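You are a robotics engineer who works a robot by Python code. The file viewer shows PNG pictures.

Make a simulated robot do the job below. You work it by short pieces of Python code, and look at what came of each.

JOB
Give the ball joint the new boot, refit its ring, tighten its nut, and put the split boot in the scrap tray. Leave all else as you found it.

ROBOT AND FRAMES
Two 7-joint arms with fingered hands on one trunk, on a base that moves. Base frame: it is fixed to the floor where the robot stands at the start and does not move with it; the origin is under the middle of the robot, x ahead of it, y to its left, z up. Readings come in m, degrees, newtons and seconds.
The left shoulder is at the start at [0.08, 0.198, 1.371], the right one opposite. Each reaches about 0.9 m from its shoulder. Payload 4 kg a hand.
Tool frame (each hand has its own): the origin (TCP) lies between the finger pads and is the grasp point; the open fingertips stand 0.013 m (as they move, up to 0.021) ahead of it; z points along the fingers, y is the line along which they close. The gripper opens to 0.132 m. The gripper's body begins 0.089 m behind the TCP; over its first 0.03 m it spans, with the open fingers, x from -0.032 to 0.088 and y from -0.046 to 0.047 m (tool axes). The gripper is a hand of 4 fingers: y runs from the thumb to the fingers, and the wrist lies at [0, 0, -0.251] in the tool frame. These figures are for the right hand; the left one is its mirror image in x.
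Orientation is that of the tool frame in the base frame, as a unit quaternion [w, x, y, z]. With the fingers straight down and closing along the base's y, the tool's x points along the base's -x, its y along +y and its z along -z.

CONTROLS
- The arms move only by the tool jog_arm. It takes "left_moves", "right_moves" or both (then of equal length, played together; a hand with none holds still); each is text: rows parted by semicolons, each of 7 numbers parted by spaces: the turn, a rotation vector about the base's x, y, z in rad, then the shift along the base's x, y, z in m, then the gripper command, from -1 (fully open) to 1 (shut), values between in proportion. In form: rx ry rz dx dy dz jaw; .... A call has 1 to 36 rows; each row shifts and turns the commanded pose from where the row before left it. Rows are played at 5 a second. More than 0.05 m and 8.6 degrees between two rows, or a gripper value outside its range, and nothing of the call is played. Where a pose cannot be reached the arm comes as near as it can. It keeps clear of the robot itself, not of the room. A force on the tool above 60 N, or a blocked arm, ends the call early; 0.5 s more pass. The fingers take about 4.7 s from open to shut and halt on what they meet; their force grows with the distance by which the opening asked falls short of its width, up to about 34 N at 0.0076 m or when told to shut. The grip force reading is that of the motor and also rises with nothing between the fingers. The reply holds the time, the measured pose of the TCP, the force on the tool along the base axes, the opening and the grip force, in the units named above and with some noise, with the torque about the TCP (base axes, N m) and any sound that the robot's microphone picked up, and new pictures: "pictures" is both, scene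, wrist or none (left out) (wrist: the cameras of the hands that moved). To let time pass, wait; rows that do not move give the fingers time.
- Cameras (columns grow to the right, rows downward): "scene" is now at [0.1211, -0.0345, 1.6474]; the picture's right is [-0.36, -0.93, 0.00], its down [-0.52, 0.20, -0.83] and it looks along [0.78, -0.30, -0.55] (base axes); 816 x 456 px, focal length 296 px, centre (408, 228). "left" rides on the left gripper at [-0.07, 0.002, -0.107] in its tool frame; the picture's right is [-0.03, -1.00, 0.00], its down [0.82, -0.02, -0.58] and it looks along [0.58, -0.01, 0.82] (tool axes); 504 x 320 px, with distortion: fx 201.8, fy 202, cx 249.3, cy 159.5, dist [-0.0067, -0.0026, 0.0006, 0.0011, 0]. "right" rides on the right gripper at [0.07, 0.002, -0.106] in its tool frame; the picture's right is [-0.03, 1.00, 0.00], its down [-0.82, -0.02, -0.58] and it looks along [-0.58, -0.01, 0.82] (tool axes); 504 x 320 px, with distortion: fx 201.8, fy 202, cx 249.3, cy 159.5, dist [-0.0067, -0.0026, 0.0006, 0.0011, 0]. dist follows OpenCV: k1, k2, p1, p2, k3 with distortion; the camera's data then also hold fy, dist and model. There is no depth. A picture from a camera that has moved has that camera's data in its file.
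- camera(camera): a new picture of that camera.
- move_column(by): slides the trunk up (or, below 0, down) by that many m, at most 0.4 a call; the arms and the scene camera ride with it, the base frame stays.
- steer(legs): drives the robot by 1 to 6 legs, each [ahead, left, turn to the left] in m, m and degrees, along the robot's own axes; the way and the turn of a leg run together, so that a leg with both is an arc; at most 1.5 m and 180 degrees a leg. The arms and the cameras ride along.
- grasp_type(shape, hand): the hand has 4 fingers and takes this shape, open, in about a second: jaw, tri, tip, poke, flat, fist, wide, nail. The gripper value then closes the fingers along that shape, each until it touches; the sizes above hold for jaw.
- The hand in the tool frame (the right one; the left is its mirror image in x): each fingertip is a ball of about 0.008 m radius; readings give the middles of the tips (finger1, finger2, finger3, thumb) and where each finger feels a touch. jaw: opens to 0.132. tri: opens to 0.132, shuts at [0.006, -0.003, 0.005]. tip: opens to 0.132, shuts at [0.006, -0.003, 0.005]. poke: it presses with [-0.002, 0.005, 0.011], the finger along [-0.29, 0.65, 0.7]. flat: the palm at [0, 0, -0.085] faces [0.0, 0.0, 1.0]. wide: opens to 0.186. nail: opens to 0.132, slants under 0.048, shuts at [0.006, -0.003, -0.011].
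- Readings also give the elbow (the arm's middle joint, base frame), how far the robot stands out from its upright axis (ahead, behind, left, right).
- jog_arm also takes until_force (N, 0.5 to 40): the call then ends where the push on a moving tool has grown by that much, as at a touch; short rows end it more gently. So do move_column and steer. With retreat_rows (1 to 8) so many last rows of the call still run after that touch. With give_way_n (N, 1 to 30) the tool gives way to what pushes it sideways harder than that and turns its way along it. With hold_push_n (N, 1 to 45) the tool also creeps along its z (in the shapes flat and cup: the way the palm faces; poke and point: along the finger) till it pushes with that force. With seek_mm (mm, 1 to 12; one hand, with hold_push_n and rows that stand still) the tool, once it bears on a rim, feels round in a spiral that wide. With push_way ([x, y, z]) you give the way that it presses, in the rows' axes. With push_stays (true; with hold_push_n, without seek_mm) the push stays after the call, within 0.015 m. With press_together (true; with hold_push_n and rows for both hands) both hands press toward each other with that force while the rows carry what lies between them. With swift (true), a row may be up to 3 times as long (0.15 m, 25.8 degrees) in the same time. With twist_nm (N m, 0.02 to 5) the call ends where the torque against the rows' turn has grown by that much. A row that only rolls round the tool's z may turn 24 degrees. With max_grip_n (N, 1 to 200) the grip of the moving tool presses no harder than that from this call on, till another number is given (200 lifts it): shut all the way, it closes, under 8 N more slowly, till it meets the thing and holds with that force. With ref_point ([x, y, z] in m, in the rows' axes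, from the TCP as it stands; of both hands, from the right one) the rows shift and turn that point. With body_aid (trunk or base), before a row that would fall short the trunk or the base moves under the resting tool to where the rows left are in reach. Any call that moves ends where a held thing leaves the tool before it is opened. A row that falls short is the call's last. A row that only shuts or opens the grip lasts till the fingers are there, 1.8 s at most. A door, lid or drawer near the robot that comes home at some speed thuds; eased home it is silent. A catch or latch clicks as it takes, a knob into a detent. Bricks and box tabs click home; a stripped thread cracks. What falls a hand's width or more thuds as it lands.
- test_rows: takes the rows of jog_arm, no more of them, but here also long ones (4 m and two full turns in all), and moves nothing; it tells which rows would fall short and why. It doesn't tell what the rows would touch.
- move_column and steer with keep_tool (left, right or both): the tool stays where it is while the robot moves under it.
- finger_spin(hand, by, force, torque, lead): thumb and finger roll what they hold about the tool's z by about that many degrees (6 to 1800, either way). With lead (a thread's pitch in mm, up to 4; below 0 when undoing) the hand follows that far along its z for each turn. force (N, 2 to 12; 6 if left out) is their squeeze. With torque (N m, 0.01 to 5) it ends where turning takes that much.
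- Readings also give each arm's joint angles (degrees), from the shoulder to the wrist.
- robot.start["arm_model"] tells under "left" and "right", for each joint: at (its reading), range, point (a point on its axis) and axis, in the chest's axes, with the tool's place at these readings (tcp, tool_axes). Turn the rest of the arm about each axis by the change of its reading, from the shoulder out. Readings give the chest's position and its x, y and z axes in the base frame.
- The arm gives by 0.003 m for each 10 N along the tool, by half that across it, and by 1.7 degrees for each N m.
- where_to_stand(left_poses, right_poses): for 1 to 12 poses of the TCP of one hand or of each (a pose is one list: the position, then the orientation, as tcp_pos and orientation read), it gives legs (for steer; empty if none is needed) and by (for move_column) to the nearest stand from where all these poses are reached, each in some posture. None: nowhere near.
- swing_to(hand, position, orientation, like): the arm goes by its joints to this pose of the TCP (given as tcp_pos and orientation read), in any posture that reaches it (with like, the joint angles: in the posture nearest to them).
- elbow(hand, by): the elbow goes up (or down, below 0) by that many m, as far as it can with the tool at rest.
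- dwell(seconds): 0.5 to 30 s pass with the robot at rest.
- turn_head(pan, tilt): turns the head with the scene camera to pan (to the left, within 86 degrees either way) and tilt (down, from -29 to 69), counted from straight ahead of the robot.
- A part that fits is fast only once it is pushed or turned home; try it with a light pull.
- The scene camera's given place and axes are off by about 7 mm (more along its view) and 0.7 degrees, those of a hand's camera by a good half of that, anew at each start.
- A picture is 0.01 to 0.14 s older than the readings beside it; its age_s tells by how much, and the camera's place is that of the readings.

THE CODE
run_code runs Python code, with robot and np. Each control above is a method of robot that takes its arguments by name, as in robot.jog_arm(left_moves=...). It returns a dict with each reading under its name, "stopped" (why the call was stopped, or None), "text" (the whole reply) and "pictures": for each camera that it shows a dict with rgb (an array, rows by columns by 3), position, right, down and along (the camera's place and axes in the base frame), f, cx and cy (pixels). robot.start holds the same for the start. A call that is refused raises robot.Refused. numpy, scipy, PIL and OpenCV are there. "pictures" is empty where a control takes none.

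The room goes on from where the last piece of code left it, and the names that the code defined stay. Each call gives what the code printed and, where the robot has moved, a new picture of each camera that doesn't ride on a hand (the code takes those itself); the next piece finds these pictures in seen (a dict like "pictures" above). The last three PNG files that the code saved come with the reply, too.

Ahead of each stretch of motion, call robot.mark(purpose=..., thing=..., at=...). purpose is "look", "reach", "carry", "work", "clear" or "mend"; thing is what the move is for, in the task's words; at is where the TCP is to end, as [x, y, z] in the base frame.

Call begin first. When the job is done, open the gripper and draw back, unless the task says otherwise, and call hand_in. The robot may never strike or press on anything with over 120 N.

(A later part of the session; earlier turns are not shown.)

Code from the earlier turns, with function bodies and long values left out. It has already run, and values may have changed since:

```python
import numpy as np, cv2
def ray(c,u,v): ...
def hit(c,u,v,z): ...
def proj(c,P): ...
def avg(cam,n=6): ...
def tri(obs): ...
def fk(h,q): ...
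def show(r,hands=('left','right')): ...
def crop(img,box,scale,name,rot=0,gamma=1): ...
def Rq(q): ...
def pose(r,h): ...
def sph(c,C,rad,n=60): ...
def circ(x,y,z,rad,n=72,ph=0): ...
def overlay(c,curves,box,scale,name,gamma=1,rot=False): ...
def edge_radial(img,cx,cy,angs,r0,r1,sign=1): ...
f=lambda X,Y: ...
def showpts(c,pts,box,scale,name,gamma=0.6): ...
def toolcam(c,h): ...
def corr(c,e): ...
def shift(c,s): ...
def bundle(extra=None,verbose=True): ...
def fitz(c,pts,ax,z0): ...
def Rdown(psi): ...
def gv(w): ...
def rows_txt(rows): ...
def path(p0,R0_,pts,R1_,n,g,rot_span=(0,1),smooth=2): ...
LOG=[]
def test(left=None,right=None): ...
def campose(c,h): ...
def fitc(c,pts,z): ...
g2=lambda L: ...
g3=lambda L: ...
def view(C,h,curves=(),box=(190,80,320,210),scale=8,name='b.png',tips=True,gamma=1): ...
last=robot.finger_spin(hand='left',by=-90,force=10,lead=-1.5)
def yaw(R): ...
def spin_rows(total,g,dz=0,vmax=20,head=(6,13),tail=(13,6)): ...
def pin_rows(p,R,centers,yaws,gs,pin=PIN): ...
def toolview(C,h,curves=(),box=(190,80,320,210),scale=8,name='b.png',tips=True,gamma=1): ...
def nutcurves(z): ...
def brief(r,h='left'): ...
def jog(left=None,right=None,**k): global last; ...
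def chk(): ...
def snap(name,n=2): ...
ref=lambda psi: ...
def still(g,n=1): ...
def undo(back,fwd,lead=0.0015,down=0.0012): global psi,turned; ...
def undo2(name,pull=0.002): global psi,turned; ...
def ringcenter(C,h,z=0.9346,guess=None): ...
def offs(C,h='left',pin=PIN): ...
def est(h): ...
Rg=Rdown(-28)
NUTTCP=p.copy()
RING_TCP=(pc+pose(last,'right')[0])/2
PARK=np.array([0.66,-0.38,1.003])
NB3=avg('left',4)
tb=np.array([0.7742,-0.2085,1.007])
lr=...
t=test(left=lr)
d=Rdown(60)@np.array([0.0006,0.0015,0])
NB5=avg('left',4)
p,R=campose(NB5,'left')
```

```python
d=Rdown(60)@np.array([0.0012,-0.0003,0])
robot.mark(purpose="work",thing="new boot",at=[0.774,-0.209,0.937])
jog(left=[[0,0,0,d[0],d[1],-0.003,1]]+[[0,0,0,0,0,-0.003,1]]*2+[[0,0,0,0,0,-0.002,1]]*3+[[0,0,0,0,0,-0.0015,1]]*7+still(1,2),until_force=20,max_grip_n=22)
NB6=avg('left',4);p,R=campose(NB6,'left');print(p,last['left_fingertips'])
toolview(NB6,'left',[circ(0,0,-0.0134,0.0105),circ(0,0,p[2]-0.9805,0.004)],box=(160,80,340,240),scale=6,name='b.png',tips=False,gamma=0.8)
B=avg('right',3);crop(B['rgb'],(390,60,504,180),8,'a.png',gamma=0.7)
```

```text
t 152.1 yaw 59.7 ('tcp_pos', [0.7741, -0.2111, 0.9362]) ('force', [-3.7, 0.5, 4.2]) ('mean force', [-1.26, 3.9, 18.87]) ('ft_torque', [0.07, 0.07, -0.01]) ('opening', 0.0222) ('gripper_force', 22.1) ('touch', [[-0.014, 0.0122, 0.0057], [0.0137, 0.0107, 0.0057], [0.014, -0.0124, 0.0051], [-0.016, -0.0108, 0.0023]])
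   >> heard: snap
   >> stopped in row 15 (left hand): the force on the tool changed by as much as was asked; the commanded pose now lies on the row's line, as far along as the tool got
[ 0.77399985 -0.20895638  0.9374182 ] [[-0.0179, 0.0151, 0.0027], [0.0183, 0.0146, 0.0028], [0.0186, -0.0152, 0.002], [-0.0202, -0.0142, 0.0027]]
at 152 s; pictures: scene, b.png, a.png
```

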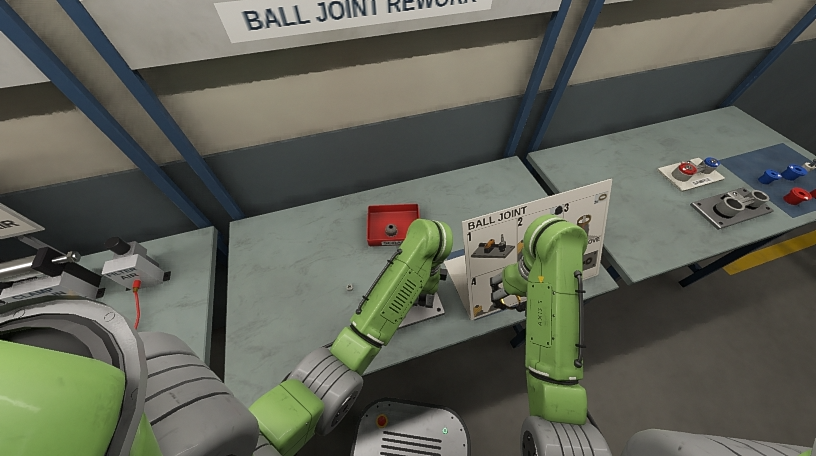

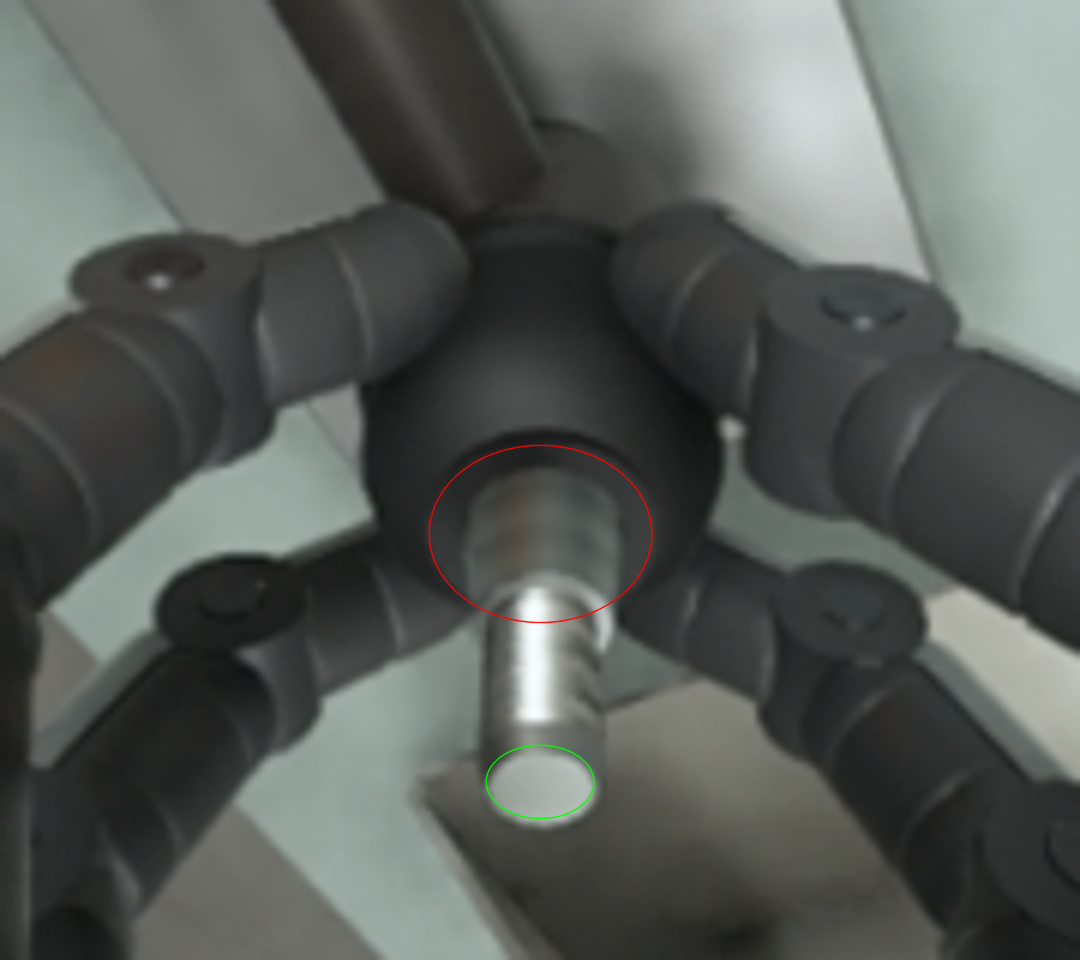

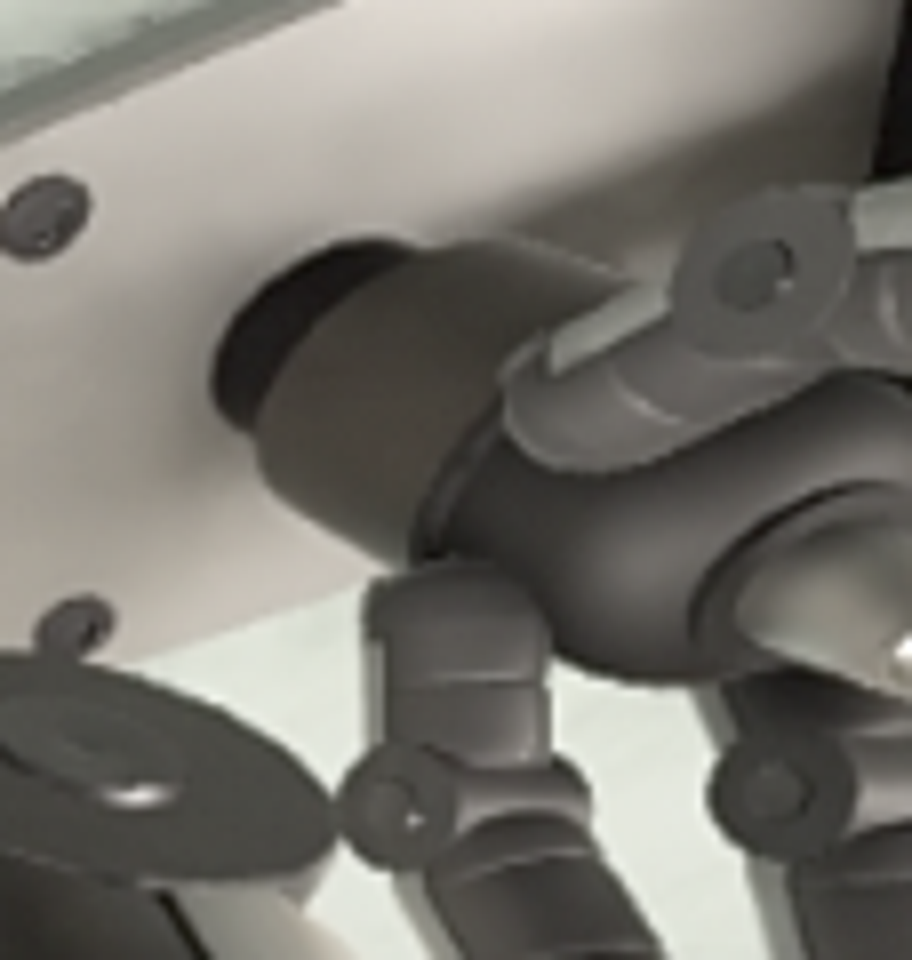

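```python
jog(left=[[0,0,0,-0.0003,0,0.0012,1],[0,0,0,0,0,0.001,1]]+still(1,3))
NB7=avg('left',4);p,R=campose(NB7,'left');print(p,last['left_fingertips'])
toolview(NB7,'left',[circ(0,0,-0.0134,0.0105),circ(0,0,0.9374-0.9805,0.004)],box=(160,80,340,240),scale=6,name='b.png',tips=False,gamma=0.8)
```

```text
t 153.6 yaw 59.6 ('tcp_pos', [0.7741, -0.2112, 0.9363]) ('force', [-3.6, 1.6, -1.7]) ('mean force', [-3.54, 2.01, -1.43]) ('ft_torque', [0.02, 0.01, 0.01]) ('opening', 0.022) ('gripper_force', 21.8) ('touch', [[-0.0141, 0.0128, 0.0067], [0.0136, 0.0115, 0.0054], [0.0146, -0.0118, 0.0057], [-0.0164, -0.0104, 0.0028]])
[ 0.77400829 -0.20902328  0.93747125] [[-0.0179, 0.0151, 0.0027], [0.0183, 0.0146, 0.0028], [0.0186, -0.0152, 0.002], [-0.0202, -0.0142, 0.0027]]
at 154 s; pictures: scene, b.png
```

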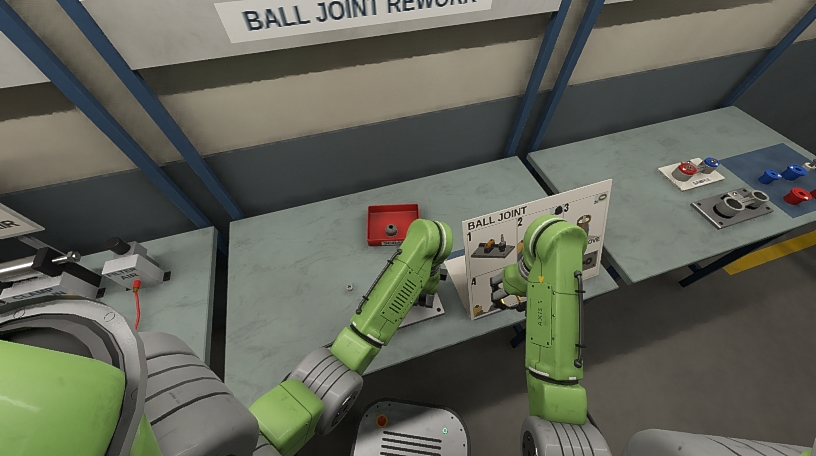

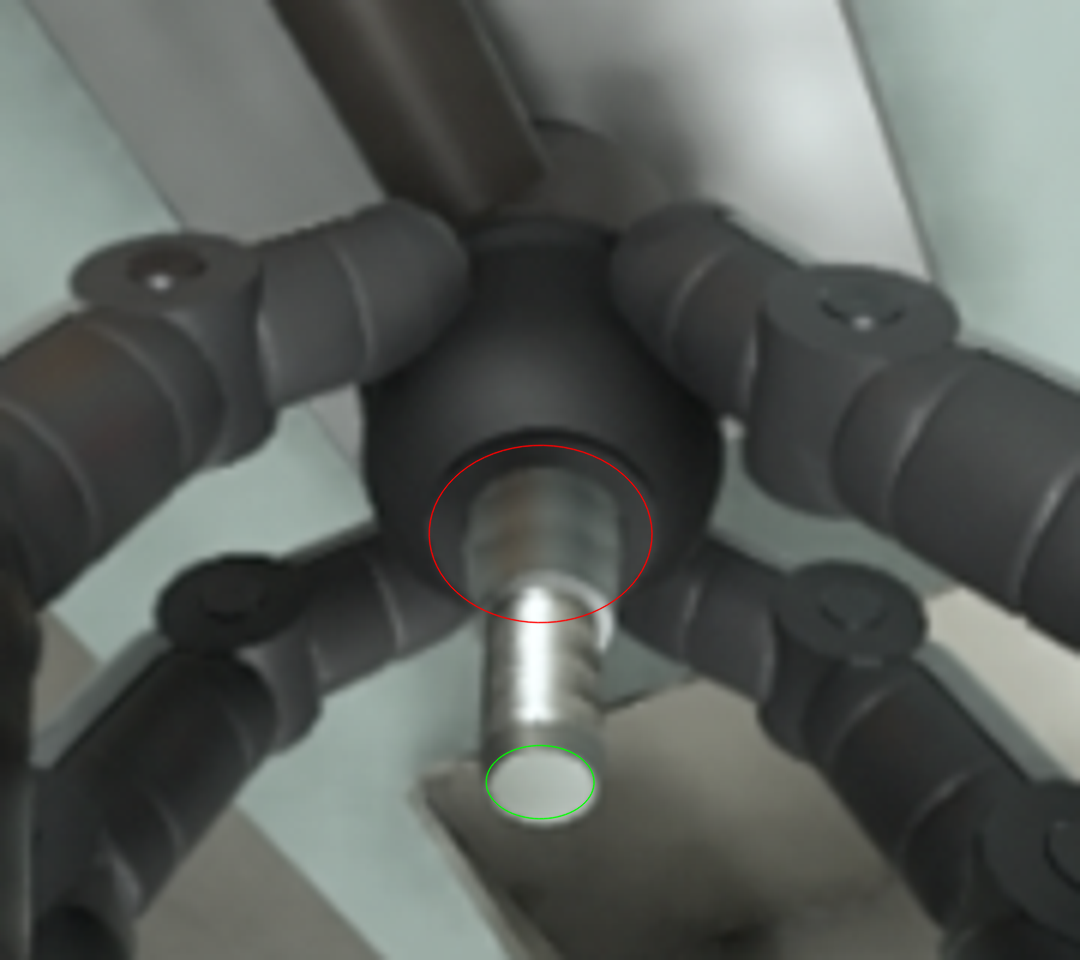

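```python
jog(left=[[0,0,0,-0.0004,0.0002,0.0008,1]]+still(1,2))
ok=last['left_mean force'][2]<-2 and 'pop' not in last['text']
print(ok)
if ok:
    g=gv(0.04)
    robot.mark(purpose="clear",thing="new boot",at=[0.774,-0.209,1.005])
    jog(left=[[0,0,0,0,0,-0.0008,g]]+still(g));chk()
    p,R=est('left');pr,Rr=est('right')
    tl=np.r_[NUTTCP[:2],0.96];tr=np.array([0.7738,-0.2082,1.001])
    n=16
    lr=path(p,R,[p+[0,0,0.068],p+[0.03,0.045,0.072],tl+[-0.01,-0.015,0.025],tl],Rdown(66),12,[g]*5+[gv(0.026)]*7)+still(gv(0.026),n-12)
    rr=still(1,7)+path(pr,Rr,[[0.70,-0.275,1.006],tr],Rg,n-7,1)
    t=test(left=lr,right=rr)
    if t.startswith('every'):
        robot.mark(purpose="carry",thing="ring",at=RING_TCP.tolist())
        jog(left=lr,right=rr);print(last['right_fingertips'])
        RG1=avg('right',4);pc,Rc=campose(RG1,'right');print(pc)
        toolview(RG1,'right',[circ(0,0,0.0004,0.0225),circ(0,0,pc[2]-0.9805,0.004),circ(0,0,pc[2]-0.923,0.0208)],box=(160,60,340,220),scale=6,tips=False)
        A=avg('left',4);crop(A['rgb'],(190,190,300,320),9,'a.png',rot=180,gamma=0.7)
```

```text
t 154.7 yaw 59.6 ('tcp_pos', [0.7741, -0.2111, 0.9363]) ('force', [-1.7, 1.9, -2.9]) ('mean force', [-2.41, 1.41, -2.29]) ('ft_torque', [0.01, 0.03, -0.04]) ('opening', 0.0219) ('gripper_force', 22.2) ('touch', [[-0.0139, 0.0128, 0.0053], [0.0141, 0.0108, 0.0056], [0.014, -0.0123, 0.0058], [-0.0162, -0.0107, 0.0032]])
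True
t 156.4 yaw 59.7 ('tcp_pos', [0.7755, -0.2114, 0.9385]) ('force', [-0.3, -0.4, 0.0]) ('ft_torque', [0.0, 0.02, -0.03]) ('opening', 0.0412) ('gripper_force', 0.0)
TEST every row is in reach
left fingertips at the last pose, as now bent (base frame): [[0.864, -0.018, 0.954], [0.85, -0.051, 0.954], [0.901, -0.073, 0.954], [0.916, -0.04, 0.954]]
right fingertips at the last pose, as now bent (base frame): [[0.767, -0.183, 0.997], [0.8, -0.198, 0.997], [0.78, -0.236, 0.997], [0.748, -0.216, 0.997]]
t 160.9 yaw 65.9 ('tcp_pos', [0.882, -0.0447, 0.9602]) ('force', [0.0, -0.4, 0.7]) ('ft_torque', [0.03, -0.03, 0.0]) ('opening', 0.0257) ('gripper_force', 0.1)
t 160.9 yaw -28.0 ('tcp_pos', [0.7751, -0.211, 0.9991]) ('force', [0.1, 0.2, 0.1]) ('ft_torque', [-0.01, -0.01, -0.01]) ('opening', 0.032) ('gripper_force', 10.7) ('touch', [[0.0152, 0.0139, 0.0025], [-0.0161, 0.0168, 0.004], [-0.0154, -0.0177, 0.003], [0.0142, -0.0164, 0.003]])
[[0.0179, 0.0193, 0.0021], [-0.0178, 0.0225, 0.0042], [-0.0174, -0.0219, 0.0022], [0.0193, -0.0191, 0.0034]]
[ 0.77490998 -0.20876478  1.00009876]
at 161 s; pictures: scene, b.png, a.png
```

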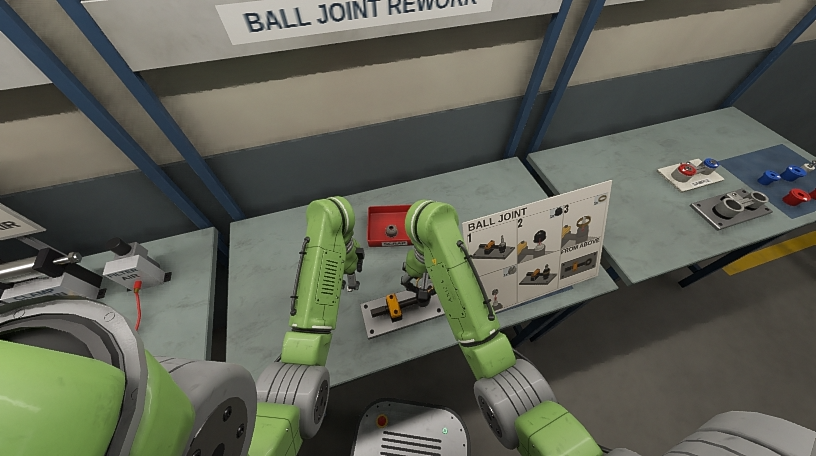

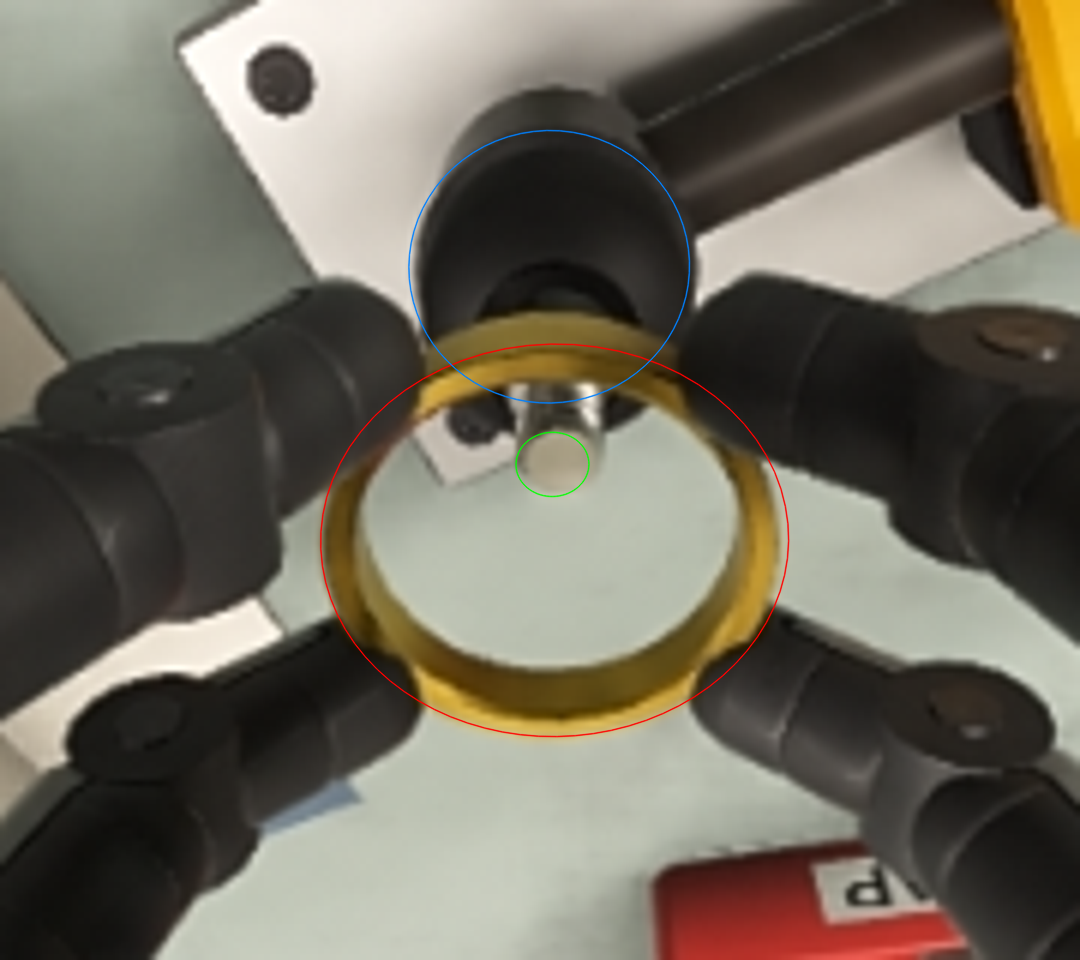

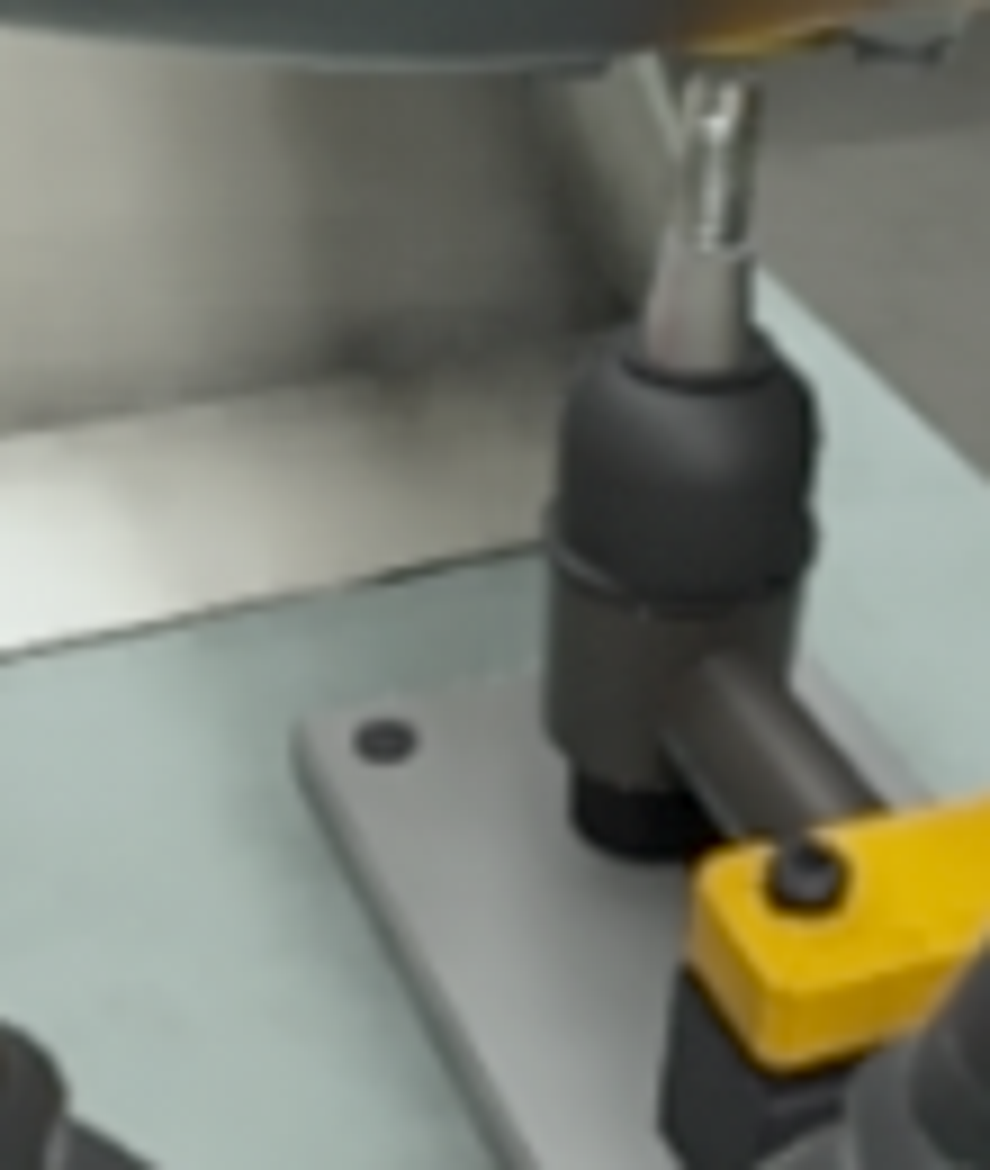

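```python
d=Rg@np.array([0.0002,0.0013,0])
jog(right=[[0,0,0,d[0]*.6,d[1]*.6,-0.008,1],[0,0,0,d[0]*.4,d[1]*.4,-0.014,1],[0,0,0,0,0,-0.012,1],[0,0,0,0,0,-0.007,1],[0,0,0,0,0,-0.003,1]]);chk()
RG2=avg('right',4);pc,Rc=campose(RG2,'right');print(pc)
toolview(RG2,'right',[circ(0,-0.0004,0.0004,0.022),circ(0,-0.0004,pc[2]-0.9805,0.004),circ(0,-0.0004,pc[2]-0.923,0.0208),circ(0,-0.0004,pc[2]-0.950,0.0105)],box=(160,70,340,230),scale=6,tips=False,gamma=0.6)
```

```text
t 162.4 yaw -28.0 ('tcp_pos', [0.7755, -0.2078, 0.9555]) ('force', [-0.3, -0.2, -1.3]) ('ft_torque', [0.0, 0.01, 0.03]) ('opening', 0.032) ('gripper_force', 10.7) ('touch', [[0.0146, 0.0136, 0.0028], [-0.016, 0.0167, 0.0039], [-0.0151, -0.0181, 0.0033], [0.0139, -0.0153, 0.0027]])
[ 0.77554849 -0.2075619   0.95528766]
at 162 s; pictures: scene, b.png
```

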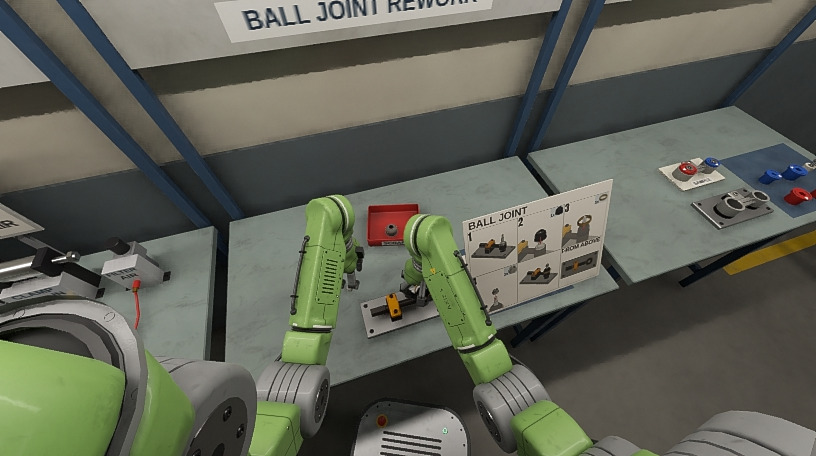

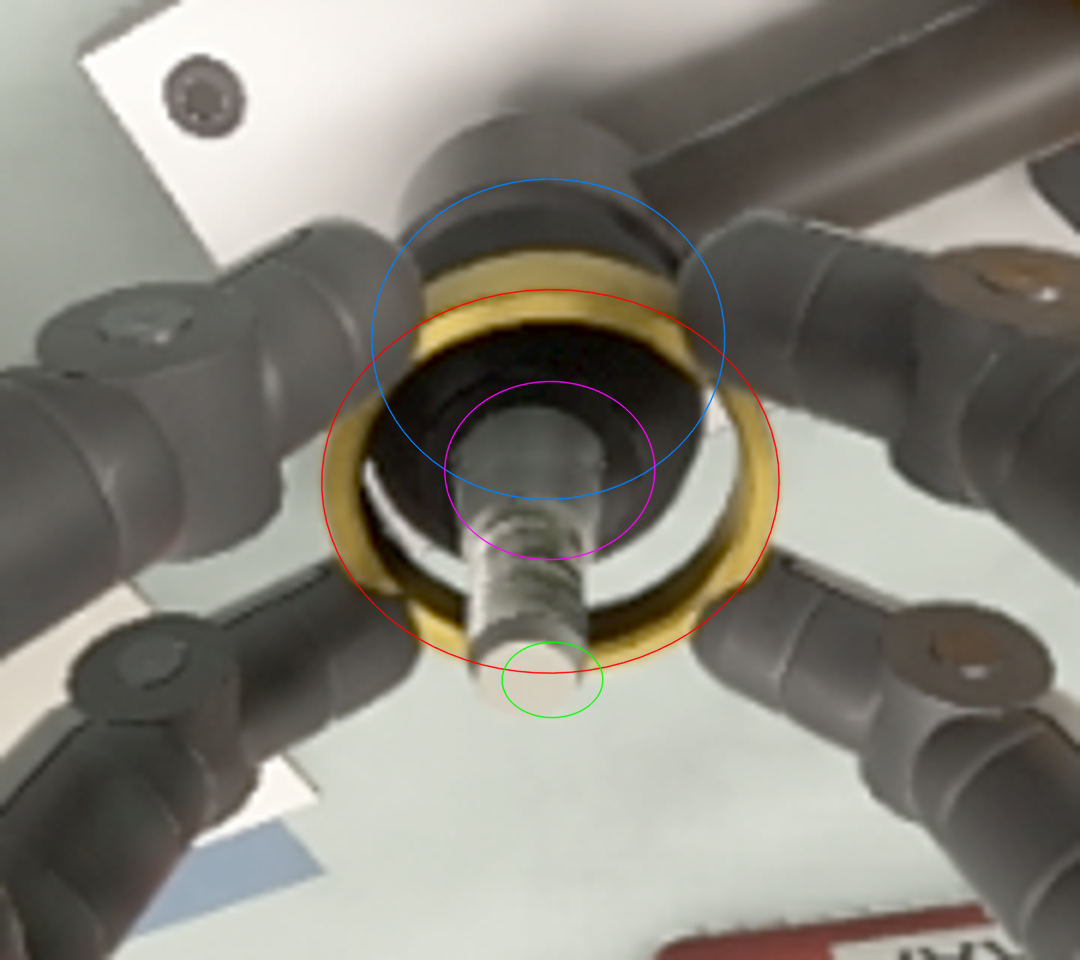

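```python
d=Rg@np.array([0.0,-0.0016,0])
robot.mark(purpose="work",thing="ring",at=RING_TCP.tolist())
jog(right=[[0,0,0,d[0],d[1],-0.0015,1]]+[[0,0,0,0,0,-0.0025,1]]*3,until_force=8,max_grip_n=30)
RG3=avg('right',4);pc,Rc=campose(RG3,'right');print(pc,last['right_fingertips'])
toolview(RG3,'right',[circ(0,-0.0004,0.0004,0.022),circ(0,-0.0004,pc[2]-0.9805,0.004),circ(0,-0.0004,pc[2]-0.950,0.0105)],box=(160,70,340,230),scale=6,tips=False,gamma=0.6)
```

```text
t 163.7 yaw -28.1 ('tcp_pos', [0.7731, -0.208, 0.9473]) ('force', [-0.1, 0.6, 0.8]) ('ft_torque', [0.04, 0.03, 0.04]) ('opening', 0.0315) ('gripper_force', 21.0) ('touch', [[0.0151, 0.0137, 0.0031], [-0.0166, 0.0176, 0.0032], [-0.0159, -0.0175, 0.004], [0.015, -0.0145, 0.0025]])
[ 0.77379085 -0.20733384  0.94921011] [[0.0176, 0.0182, 0.0026], [-0.0183, 0.0214, 0.0024], [-0.0174, -0.0219, 0.0022], [0.0188, -0.0184, 0.0028]]
at 164 s; pictures: scene, b.png
```

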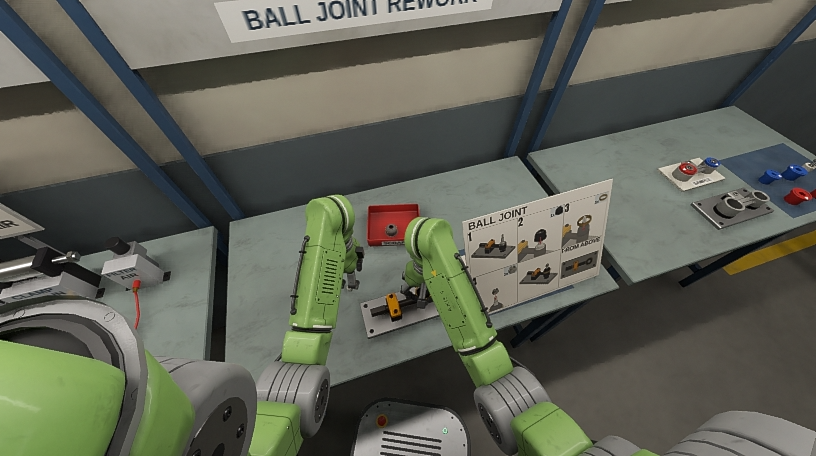

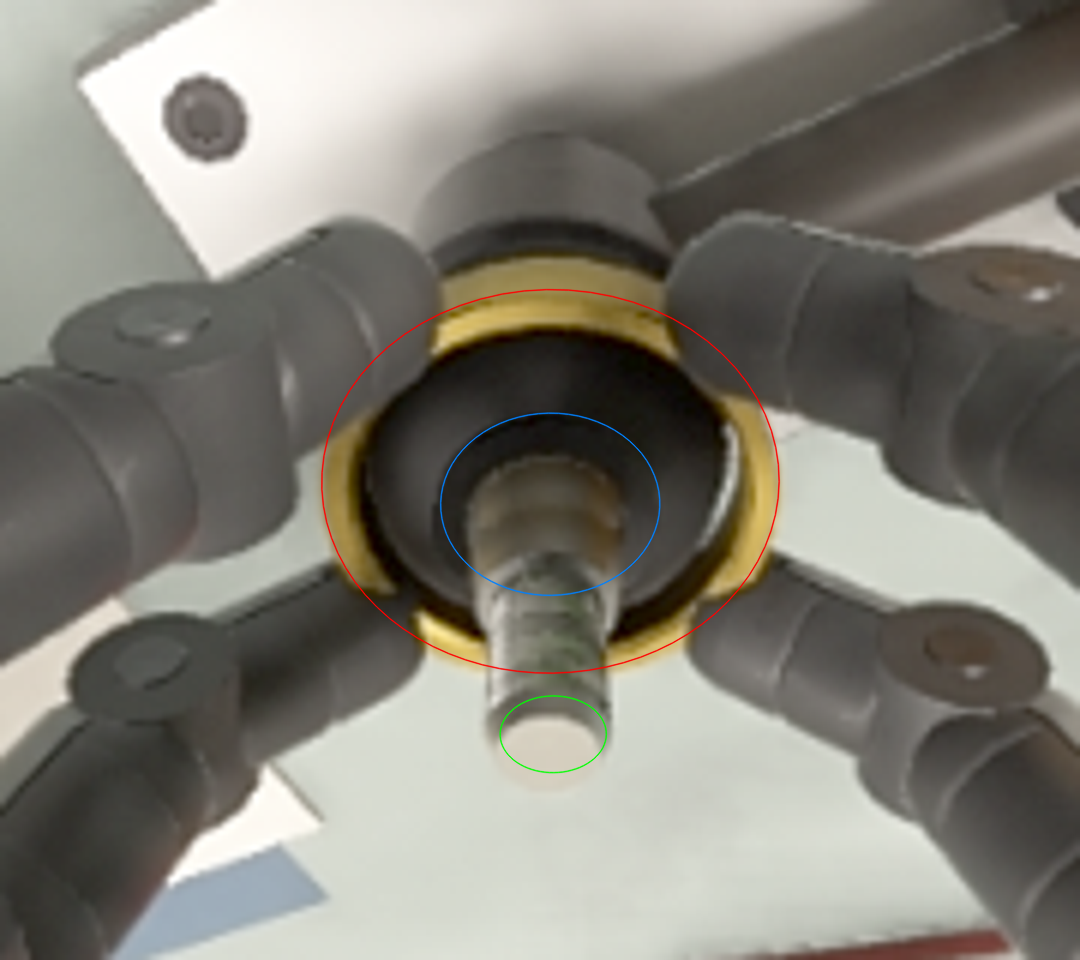

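```python
d=Rg@np.array([0.0,-0.0003,0])
jog(right=[[0,0,0,d[0],d[1],-0.002,1]]+[[0,0,0,0,0,-0.002,1]]*3+[[0,0,0,0,0,-0.0015,1]]*8+still(1,2),until_force=20)
RG4=avg('right',4);pc,Rc=campose(RG4,'right');print(pc,last['right_fingertips'])
toolview(RG4,'right',[circ(0,-0.0004,0.0004,0.022),circ(0,-0.0004,pc[2]-0.9805,0.004),circ(0,-0.0004,pc[2]-0.950,0.0105)],box=(160,80,340,240),scale=6,tips=False,gamma=0.6)
A=avg('left',4);crop(A['rgb'],(190,190,300,320),9,'a.png',rot=180,gamma=0.7)
```

```text
t 167.0 yaw -28.1 ('tcp_pos', [0.7726, -0.2076, 0.9334]) ('force', [-7.1, -1.6, 13.3]) ('mean force', [-6.41, -1.14, 13.46]) ('ft_torque', [-0.08, 0.01, 0.01]) ('opening', 0.032) ('gripper_force', 30.1) ('touch', [[0.0153, 0.0148, 0.0026], [-0.0162, 0.0151, 0.0031], [-0.0161, -0.0187, 0.0027], [0.0164, -0.0144, 0.0028]])
   >> heard: snap
[ 0.77261954 -0.20653996  0.93394786] [[0.0179, 0.0161, 0.0024], [-0.018, 0.0198, 0.0032], [-0.0174, -0.0219, 0.0022], [0.0187, -0.0169, 0.0025]]
at 167 s; pictures: scene, b.png, a.png
```

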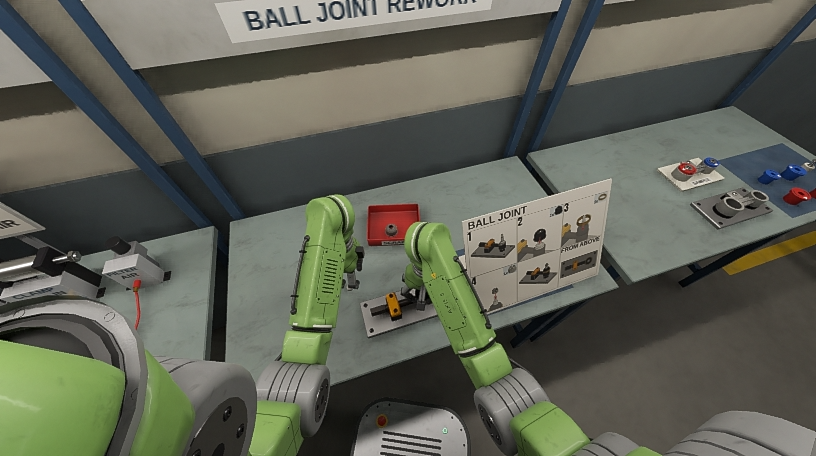

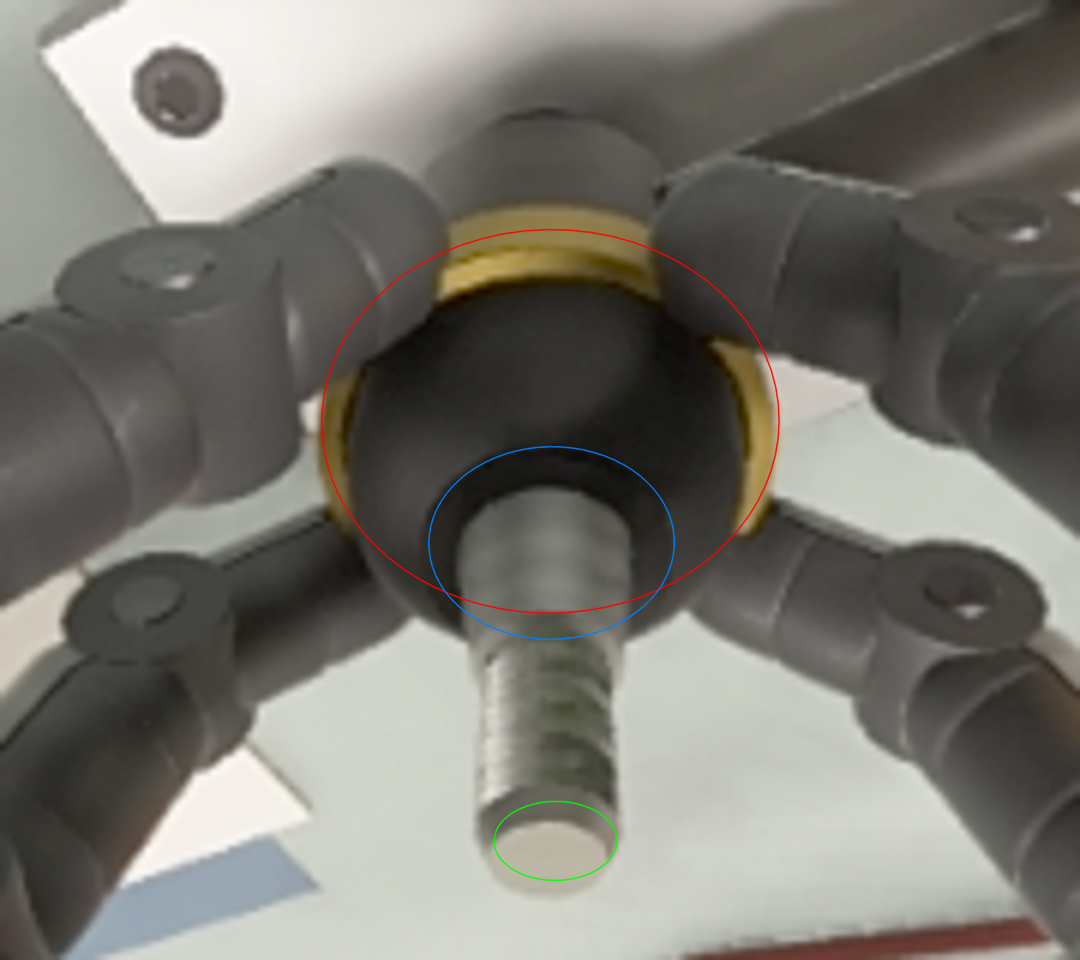

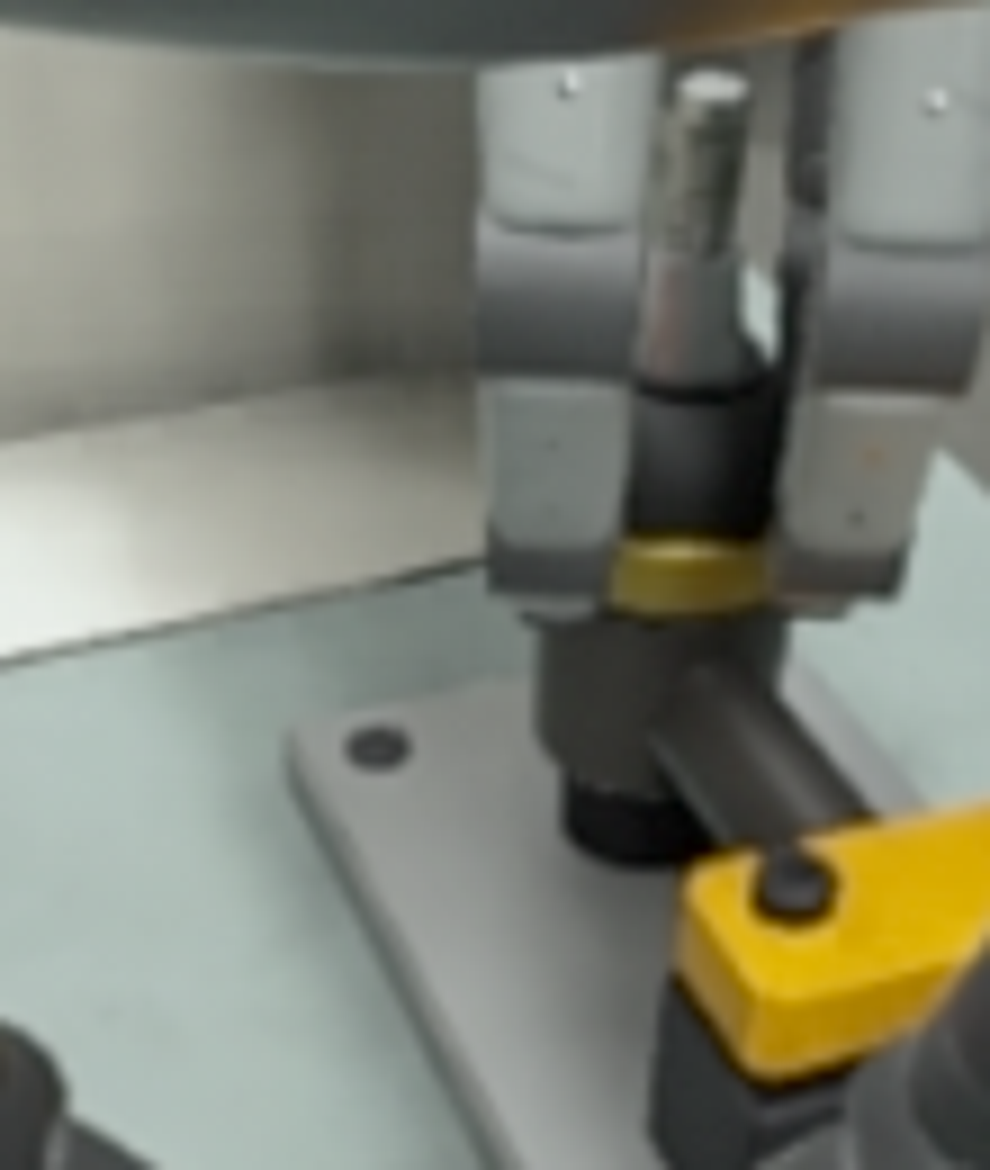

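```python
jog(right=[[0,0,0,-0.0005,-0.0001,0.0025,1],[0,0,0,-0.0003,0,0.002,1],[0,0,0,0,0,0.0012,1]]+still(1,3))
RG5=avg('right',4);pc,Rc=campose(RG5,'right');print(pc,last['right_fingertips'])
toolview(RG5,'right',[circ(0,-0.0004,0.0004,0.022),circ(0,-0.0004,0.9339-0.9805,0.004)],box=(160,80,340,240),scale=6,tips=False,gamma=0.6)
```

```text
t 168.7 yaw -28.0 ('tcp_pos', [0.7729, -0.2079, 0.9353]) ('force', [-0.7, 1.9, 3.2]) ('mean force', [-1.4, 1.36, 2.49]) ('ft_torque', [-0.05, -0.01, 0.04]) ('opening', 0.0318) ('gripper_force', 29.9) ('touch', [[0.0152, 0.0132, 0.0019], [-0.0156, 0.0167, 0.0025], [-0.016, -0.0177, 0.0028], [0.0145, -0.014, 0.0013]])
[ 0.77358356 -0.20710265  0.93390318] [[0.0179, 0.0161, 0.0024], [-0.018, 0.0198, 0.0032], [-0.018, -0.0208, 0.0029], [0.0187, -0.0169, 0.0025]]
at 169 s; pictures: scene, b.png
```

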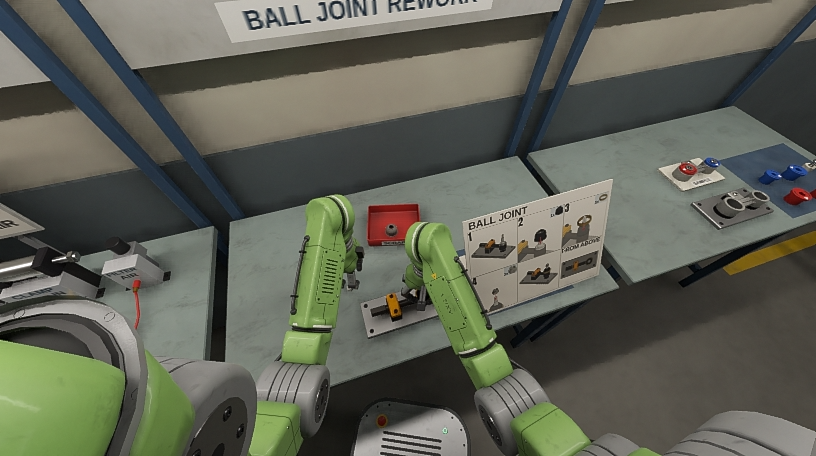

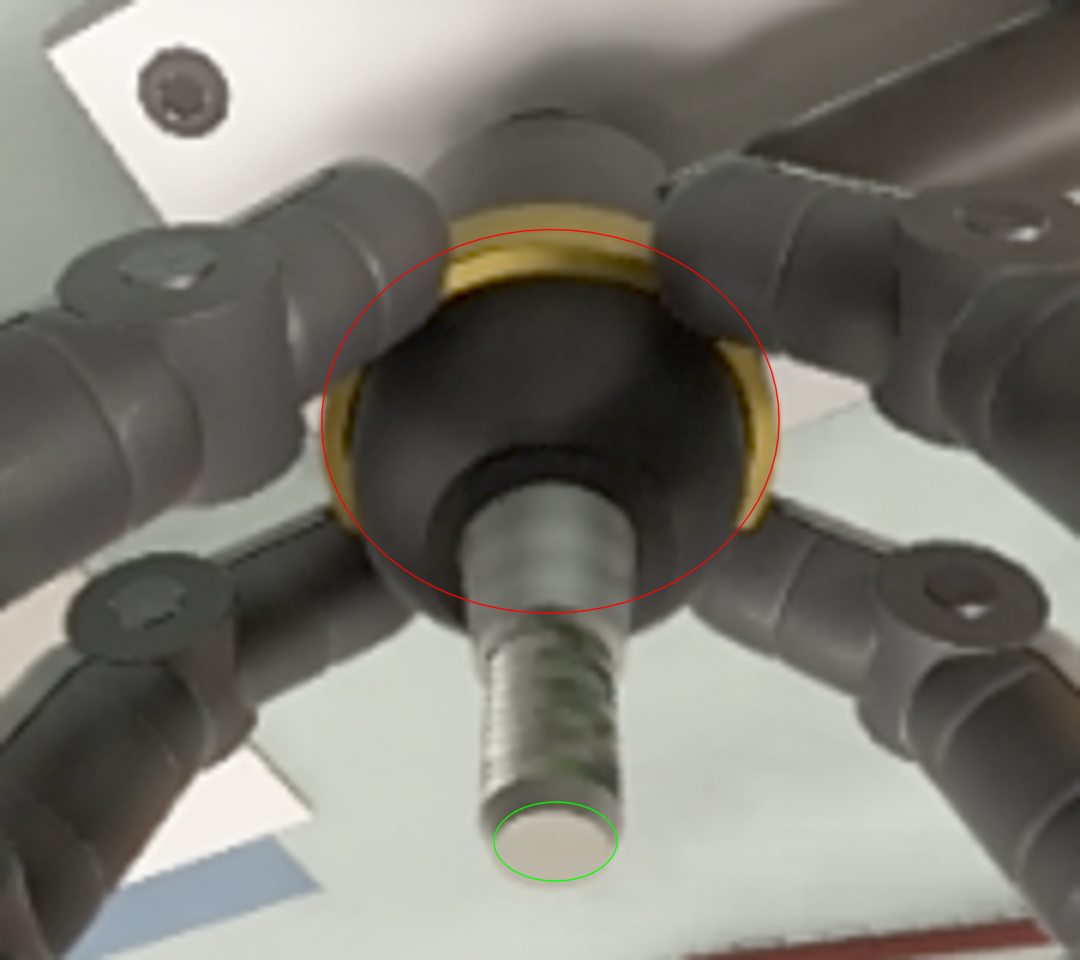

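```python
jog(right=[[0,0,0,-0.0001,0.0002,0.0012,1],[0,0,0,0,0,0.001,1]]+still(1,3))
ok=last['right_mean force'][2]<-1.3 and 'pop' not in last['text'];print(ok)
RG6=avg('right',3);toolview(RG6,'right',[circ(0,-0.0004,0.0004,0.022),circ(0,-0.0004,0.9339-0.9805,0.004)],box=(160,80,340,240),scale=6,tips=False,gamma=0.6,name='c.png')
if ok:
    g=gv(0.046)
    robot.mark(purpose="clear",thing="ring",at=PARK.tolist())
    jog(right=[[0,0,0,0,0,-0.0008,g]]+still(g));chk()
    p,R=est('left');pr,Rr=est('right')
    n=11
    rr=path(pr,Rr,[pr+[0,0,0.07],[0.70,-0.275,1.008],PARK],Rg,n,g)
    tl=np.r_[NUTTCP[:2],0.878]
    lr=path(p,R,[tl+[0,0,0.03],tl],Rdown(66),n,gv(0.026))
    t=test(left=lr,right=rr)
    if t.startswith('every'):
        robot.mark(purpose="reach",thing="nut",at=NUTTCP.tolist())
        jog(left=lr,right=rr)
        A=avg('left',3);p,R=campose(A,'left');print(p,last['left_fingertips']);toolview(A,'left',[circ(-0.018,0,p[2]-0.8730,0.008)],tips=False,name='a.png')
        B=avg('right',3);crop(B['rgb'],(390,60,504,180),8,'b.png',gamma=0.7)
```

```text
t 170.2 yaw -28.1 ('tcp_pos', [0.7732, -0.2072, 0.9343]) ('force', [-0.3, 0.7, 1.2]) ('mean force', [0.41, 1.14, 0.76]) ('ft_torque', [0.02, 0.05, 0.0]) ('opening', 0.0303) ('gripper_force', 20.9) ('touch', [[0.0147, 0.0154, 0.0026], [-0.0163, 0.0163, 0.0035], [-0.0166, -0.0178, 0.0036], [0.0155, -0.0146, 0.0031]])
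False
at 170 s; pictures: scene, c.png
```

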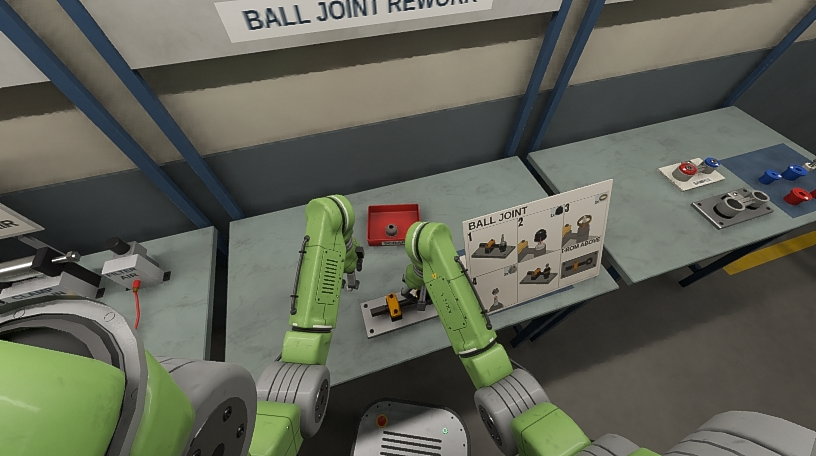

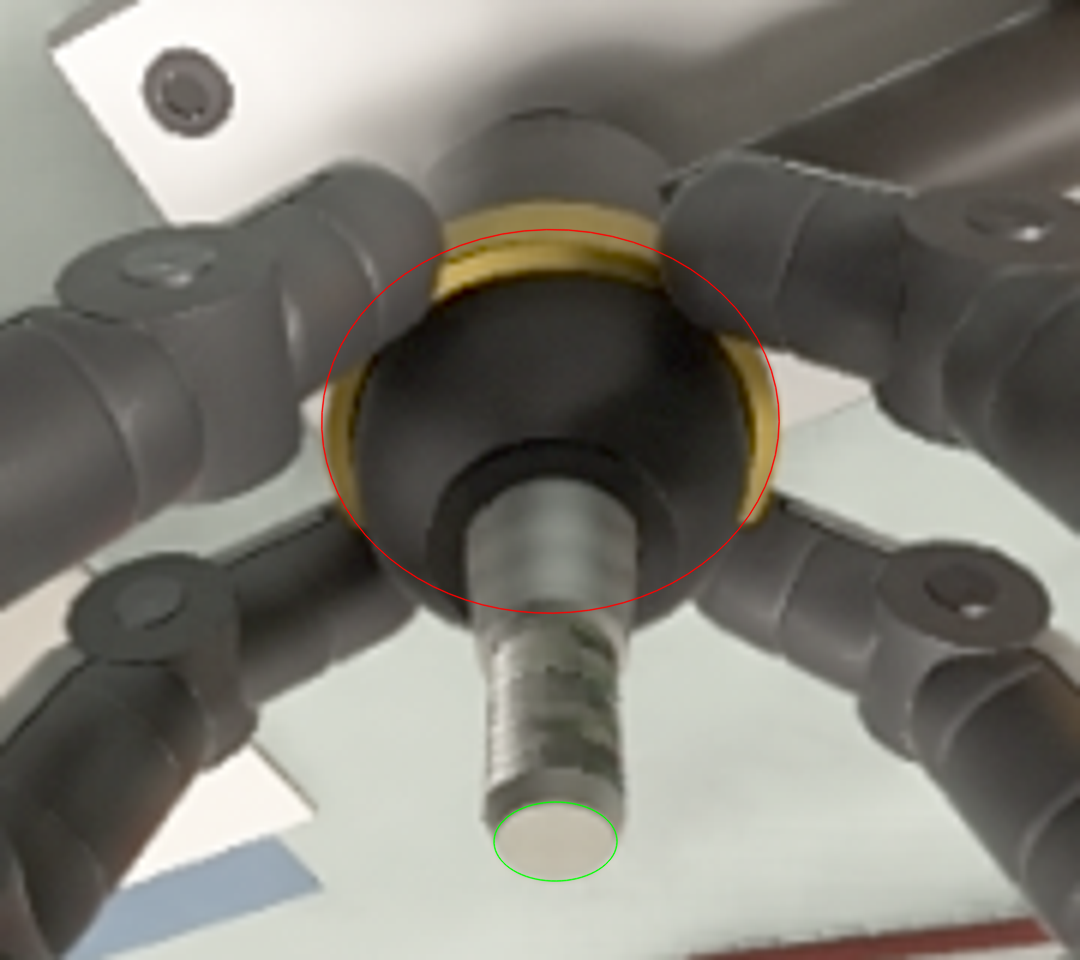

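```python
jog(right=[[0,0,0,0,0,0.0008,1],[0,0,0,0,0,0.0007,1]]+still(1,3))
RG7=avg('right',3);toolview(RG7,'right',[circ(0,-0.0004,0.0004,0.022),circ(0,-0.0004,0.9339-0.9805,0.004)],box=(160,80,340,240),scale=6,tips=False,gamma=0.6,name='c.png')
print(last['chest position'],LOG[-2]['chest position'],LOG[-3]['chest position'],LOG[-4]['chest position'])
```

```text
t 171.7 yaw -28.1 ('tcp_pos', [0.773, -0.2073, 0.9344]) ('force', [0.1, 2.1, -4.7]) ('mean force', [0.46, 1.95, -4.22]) ('ft_torque', [0.0, -0.01, -0.03]) ('opening', 0.0302) ('gripper_force', 29.6) ('touch', [[0.0149, 0.0142, 0.0033], [-0.0163, 0.0172, 0.0027], [-0.0158, -0.0173, 0.0029], [0.0147, -0.0139, 0.0028]])
[0.3998, -0.0267, 1.4252] [0.3988, -0.0252, 1.4253] [0.3985, -0.0251, 1.4253] [0.3956, -0.0257, 1.4242]
at 172 s; pictures: scene, c.png
```

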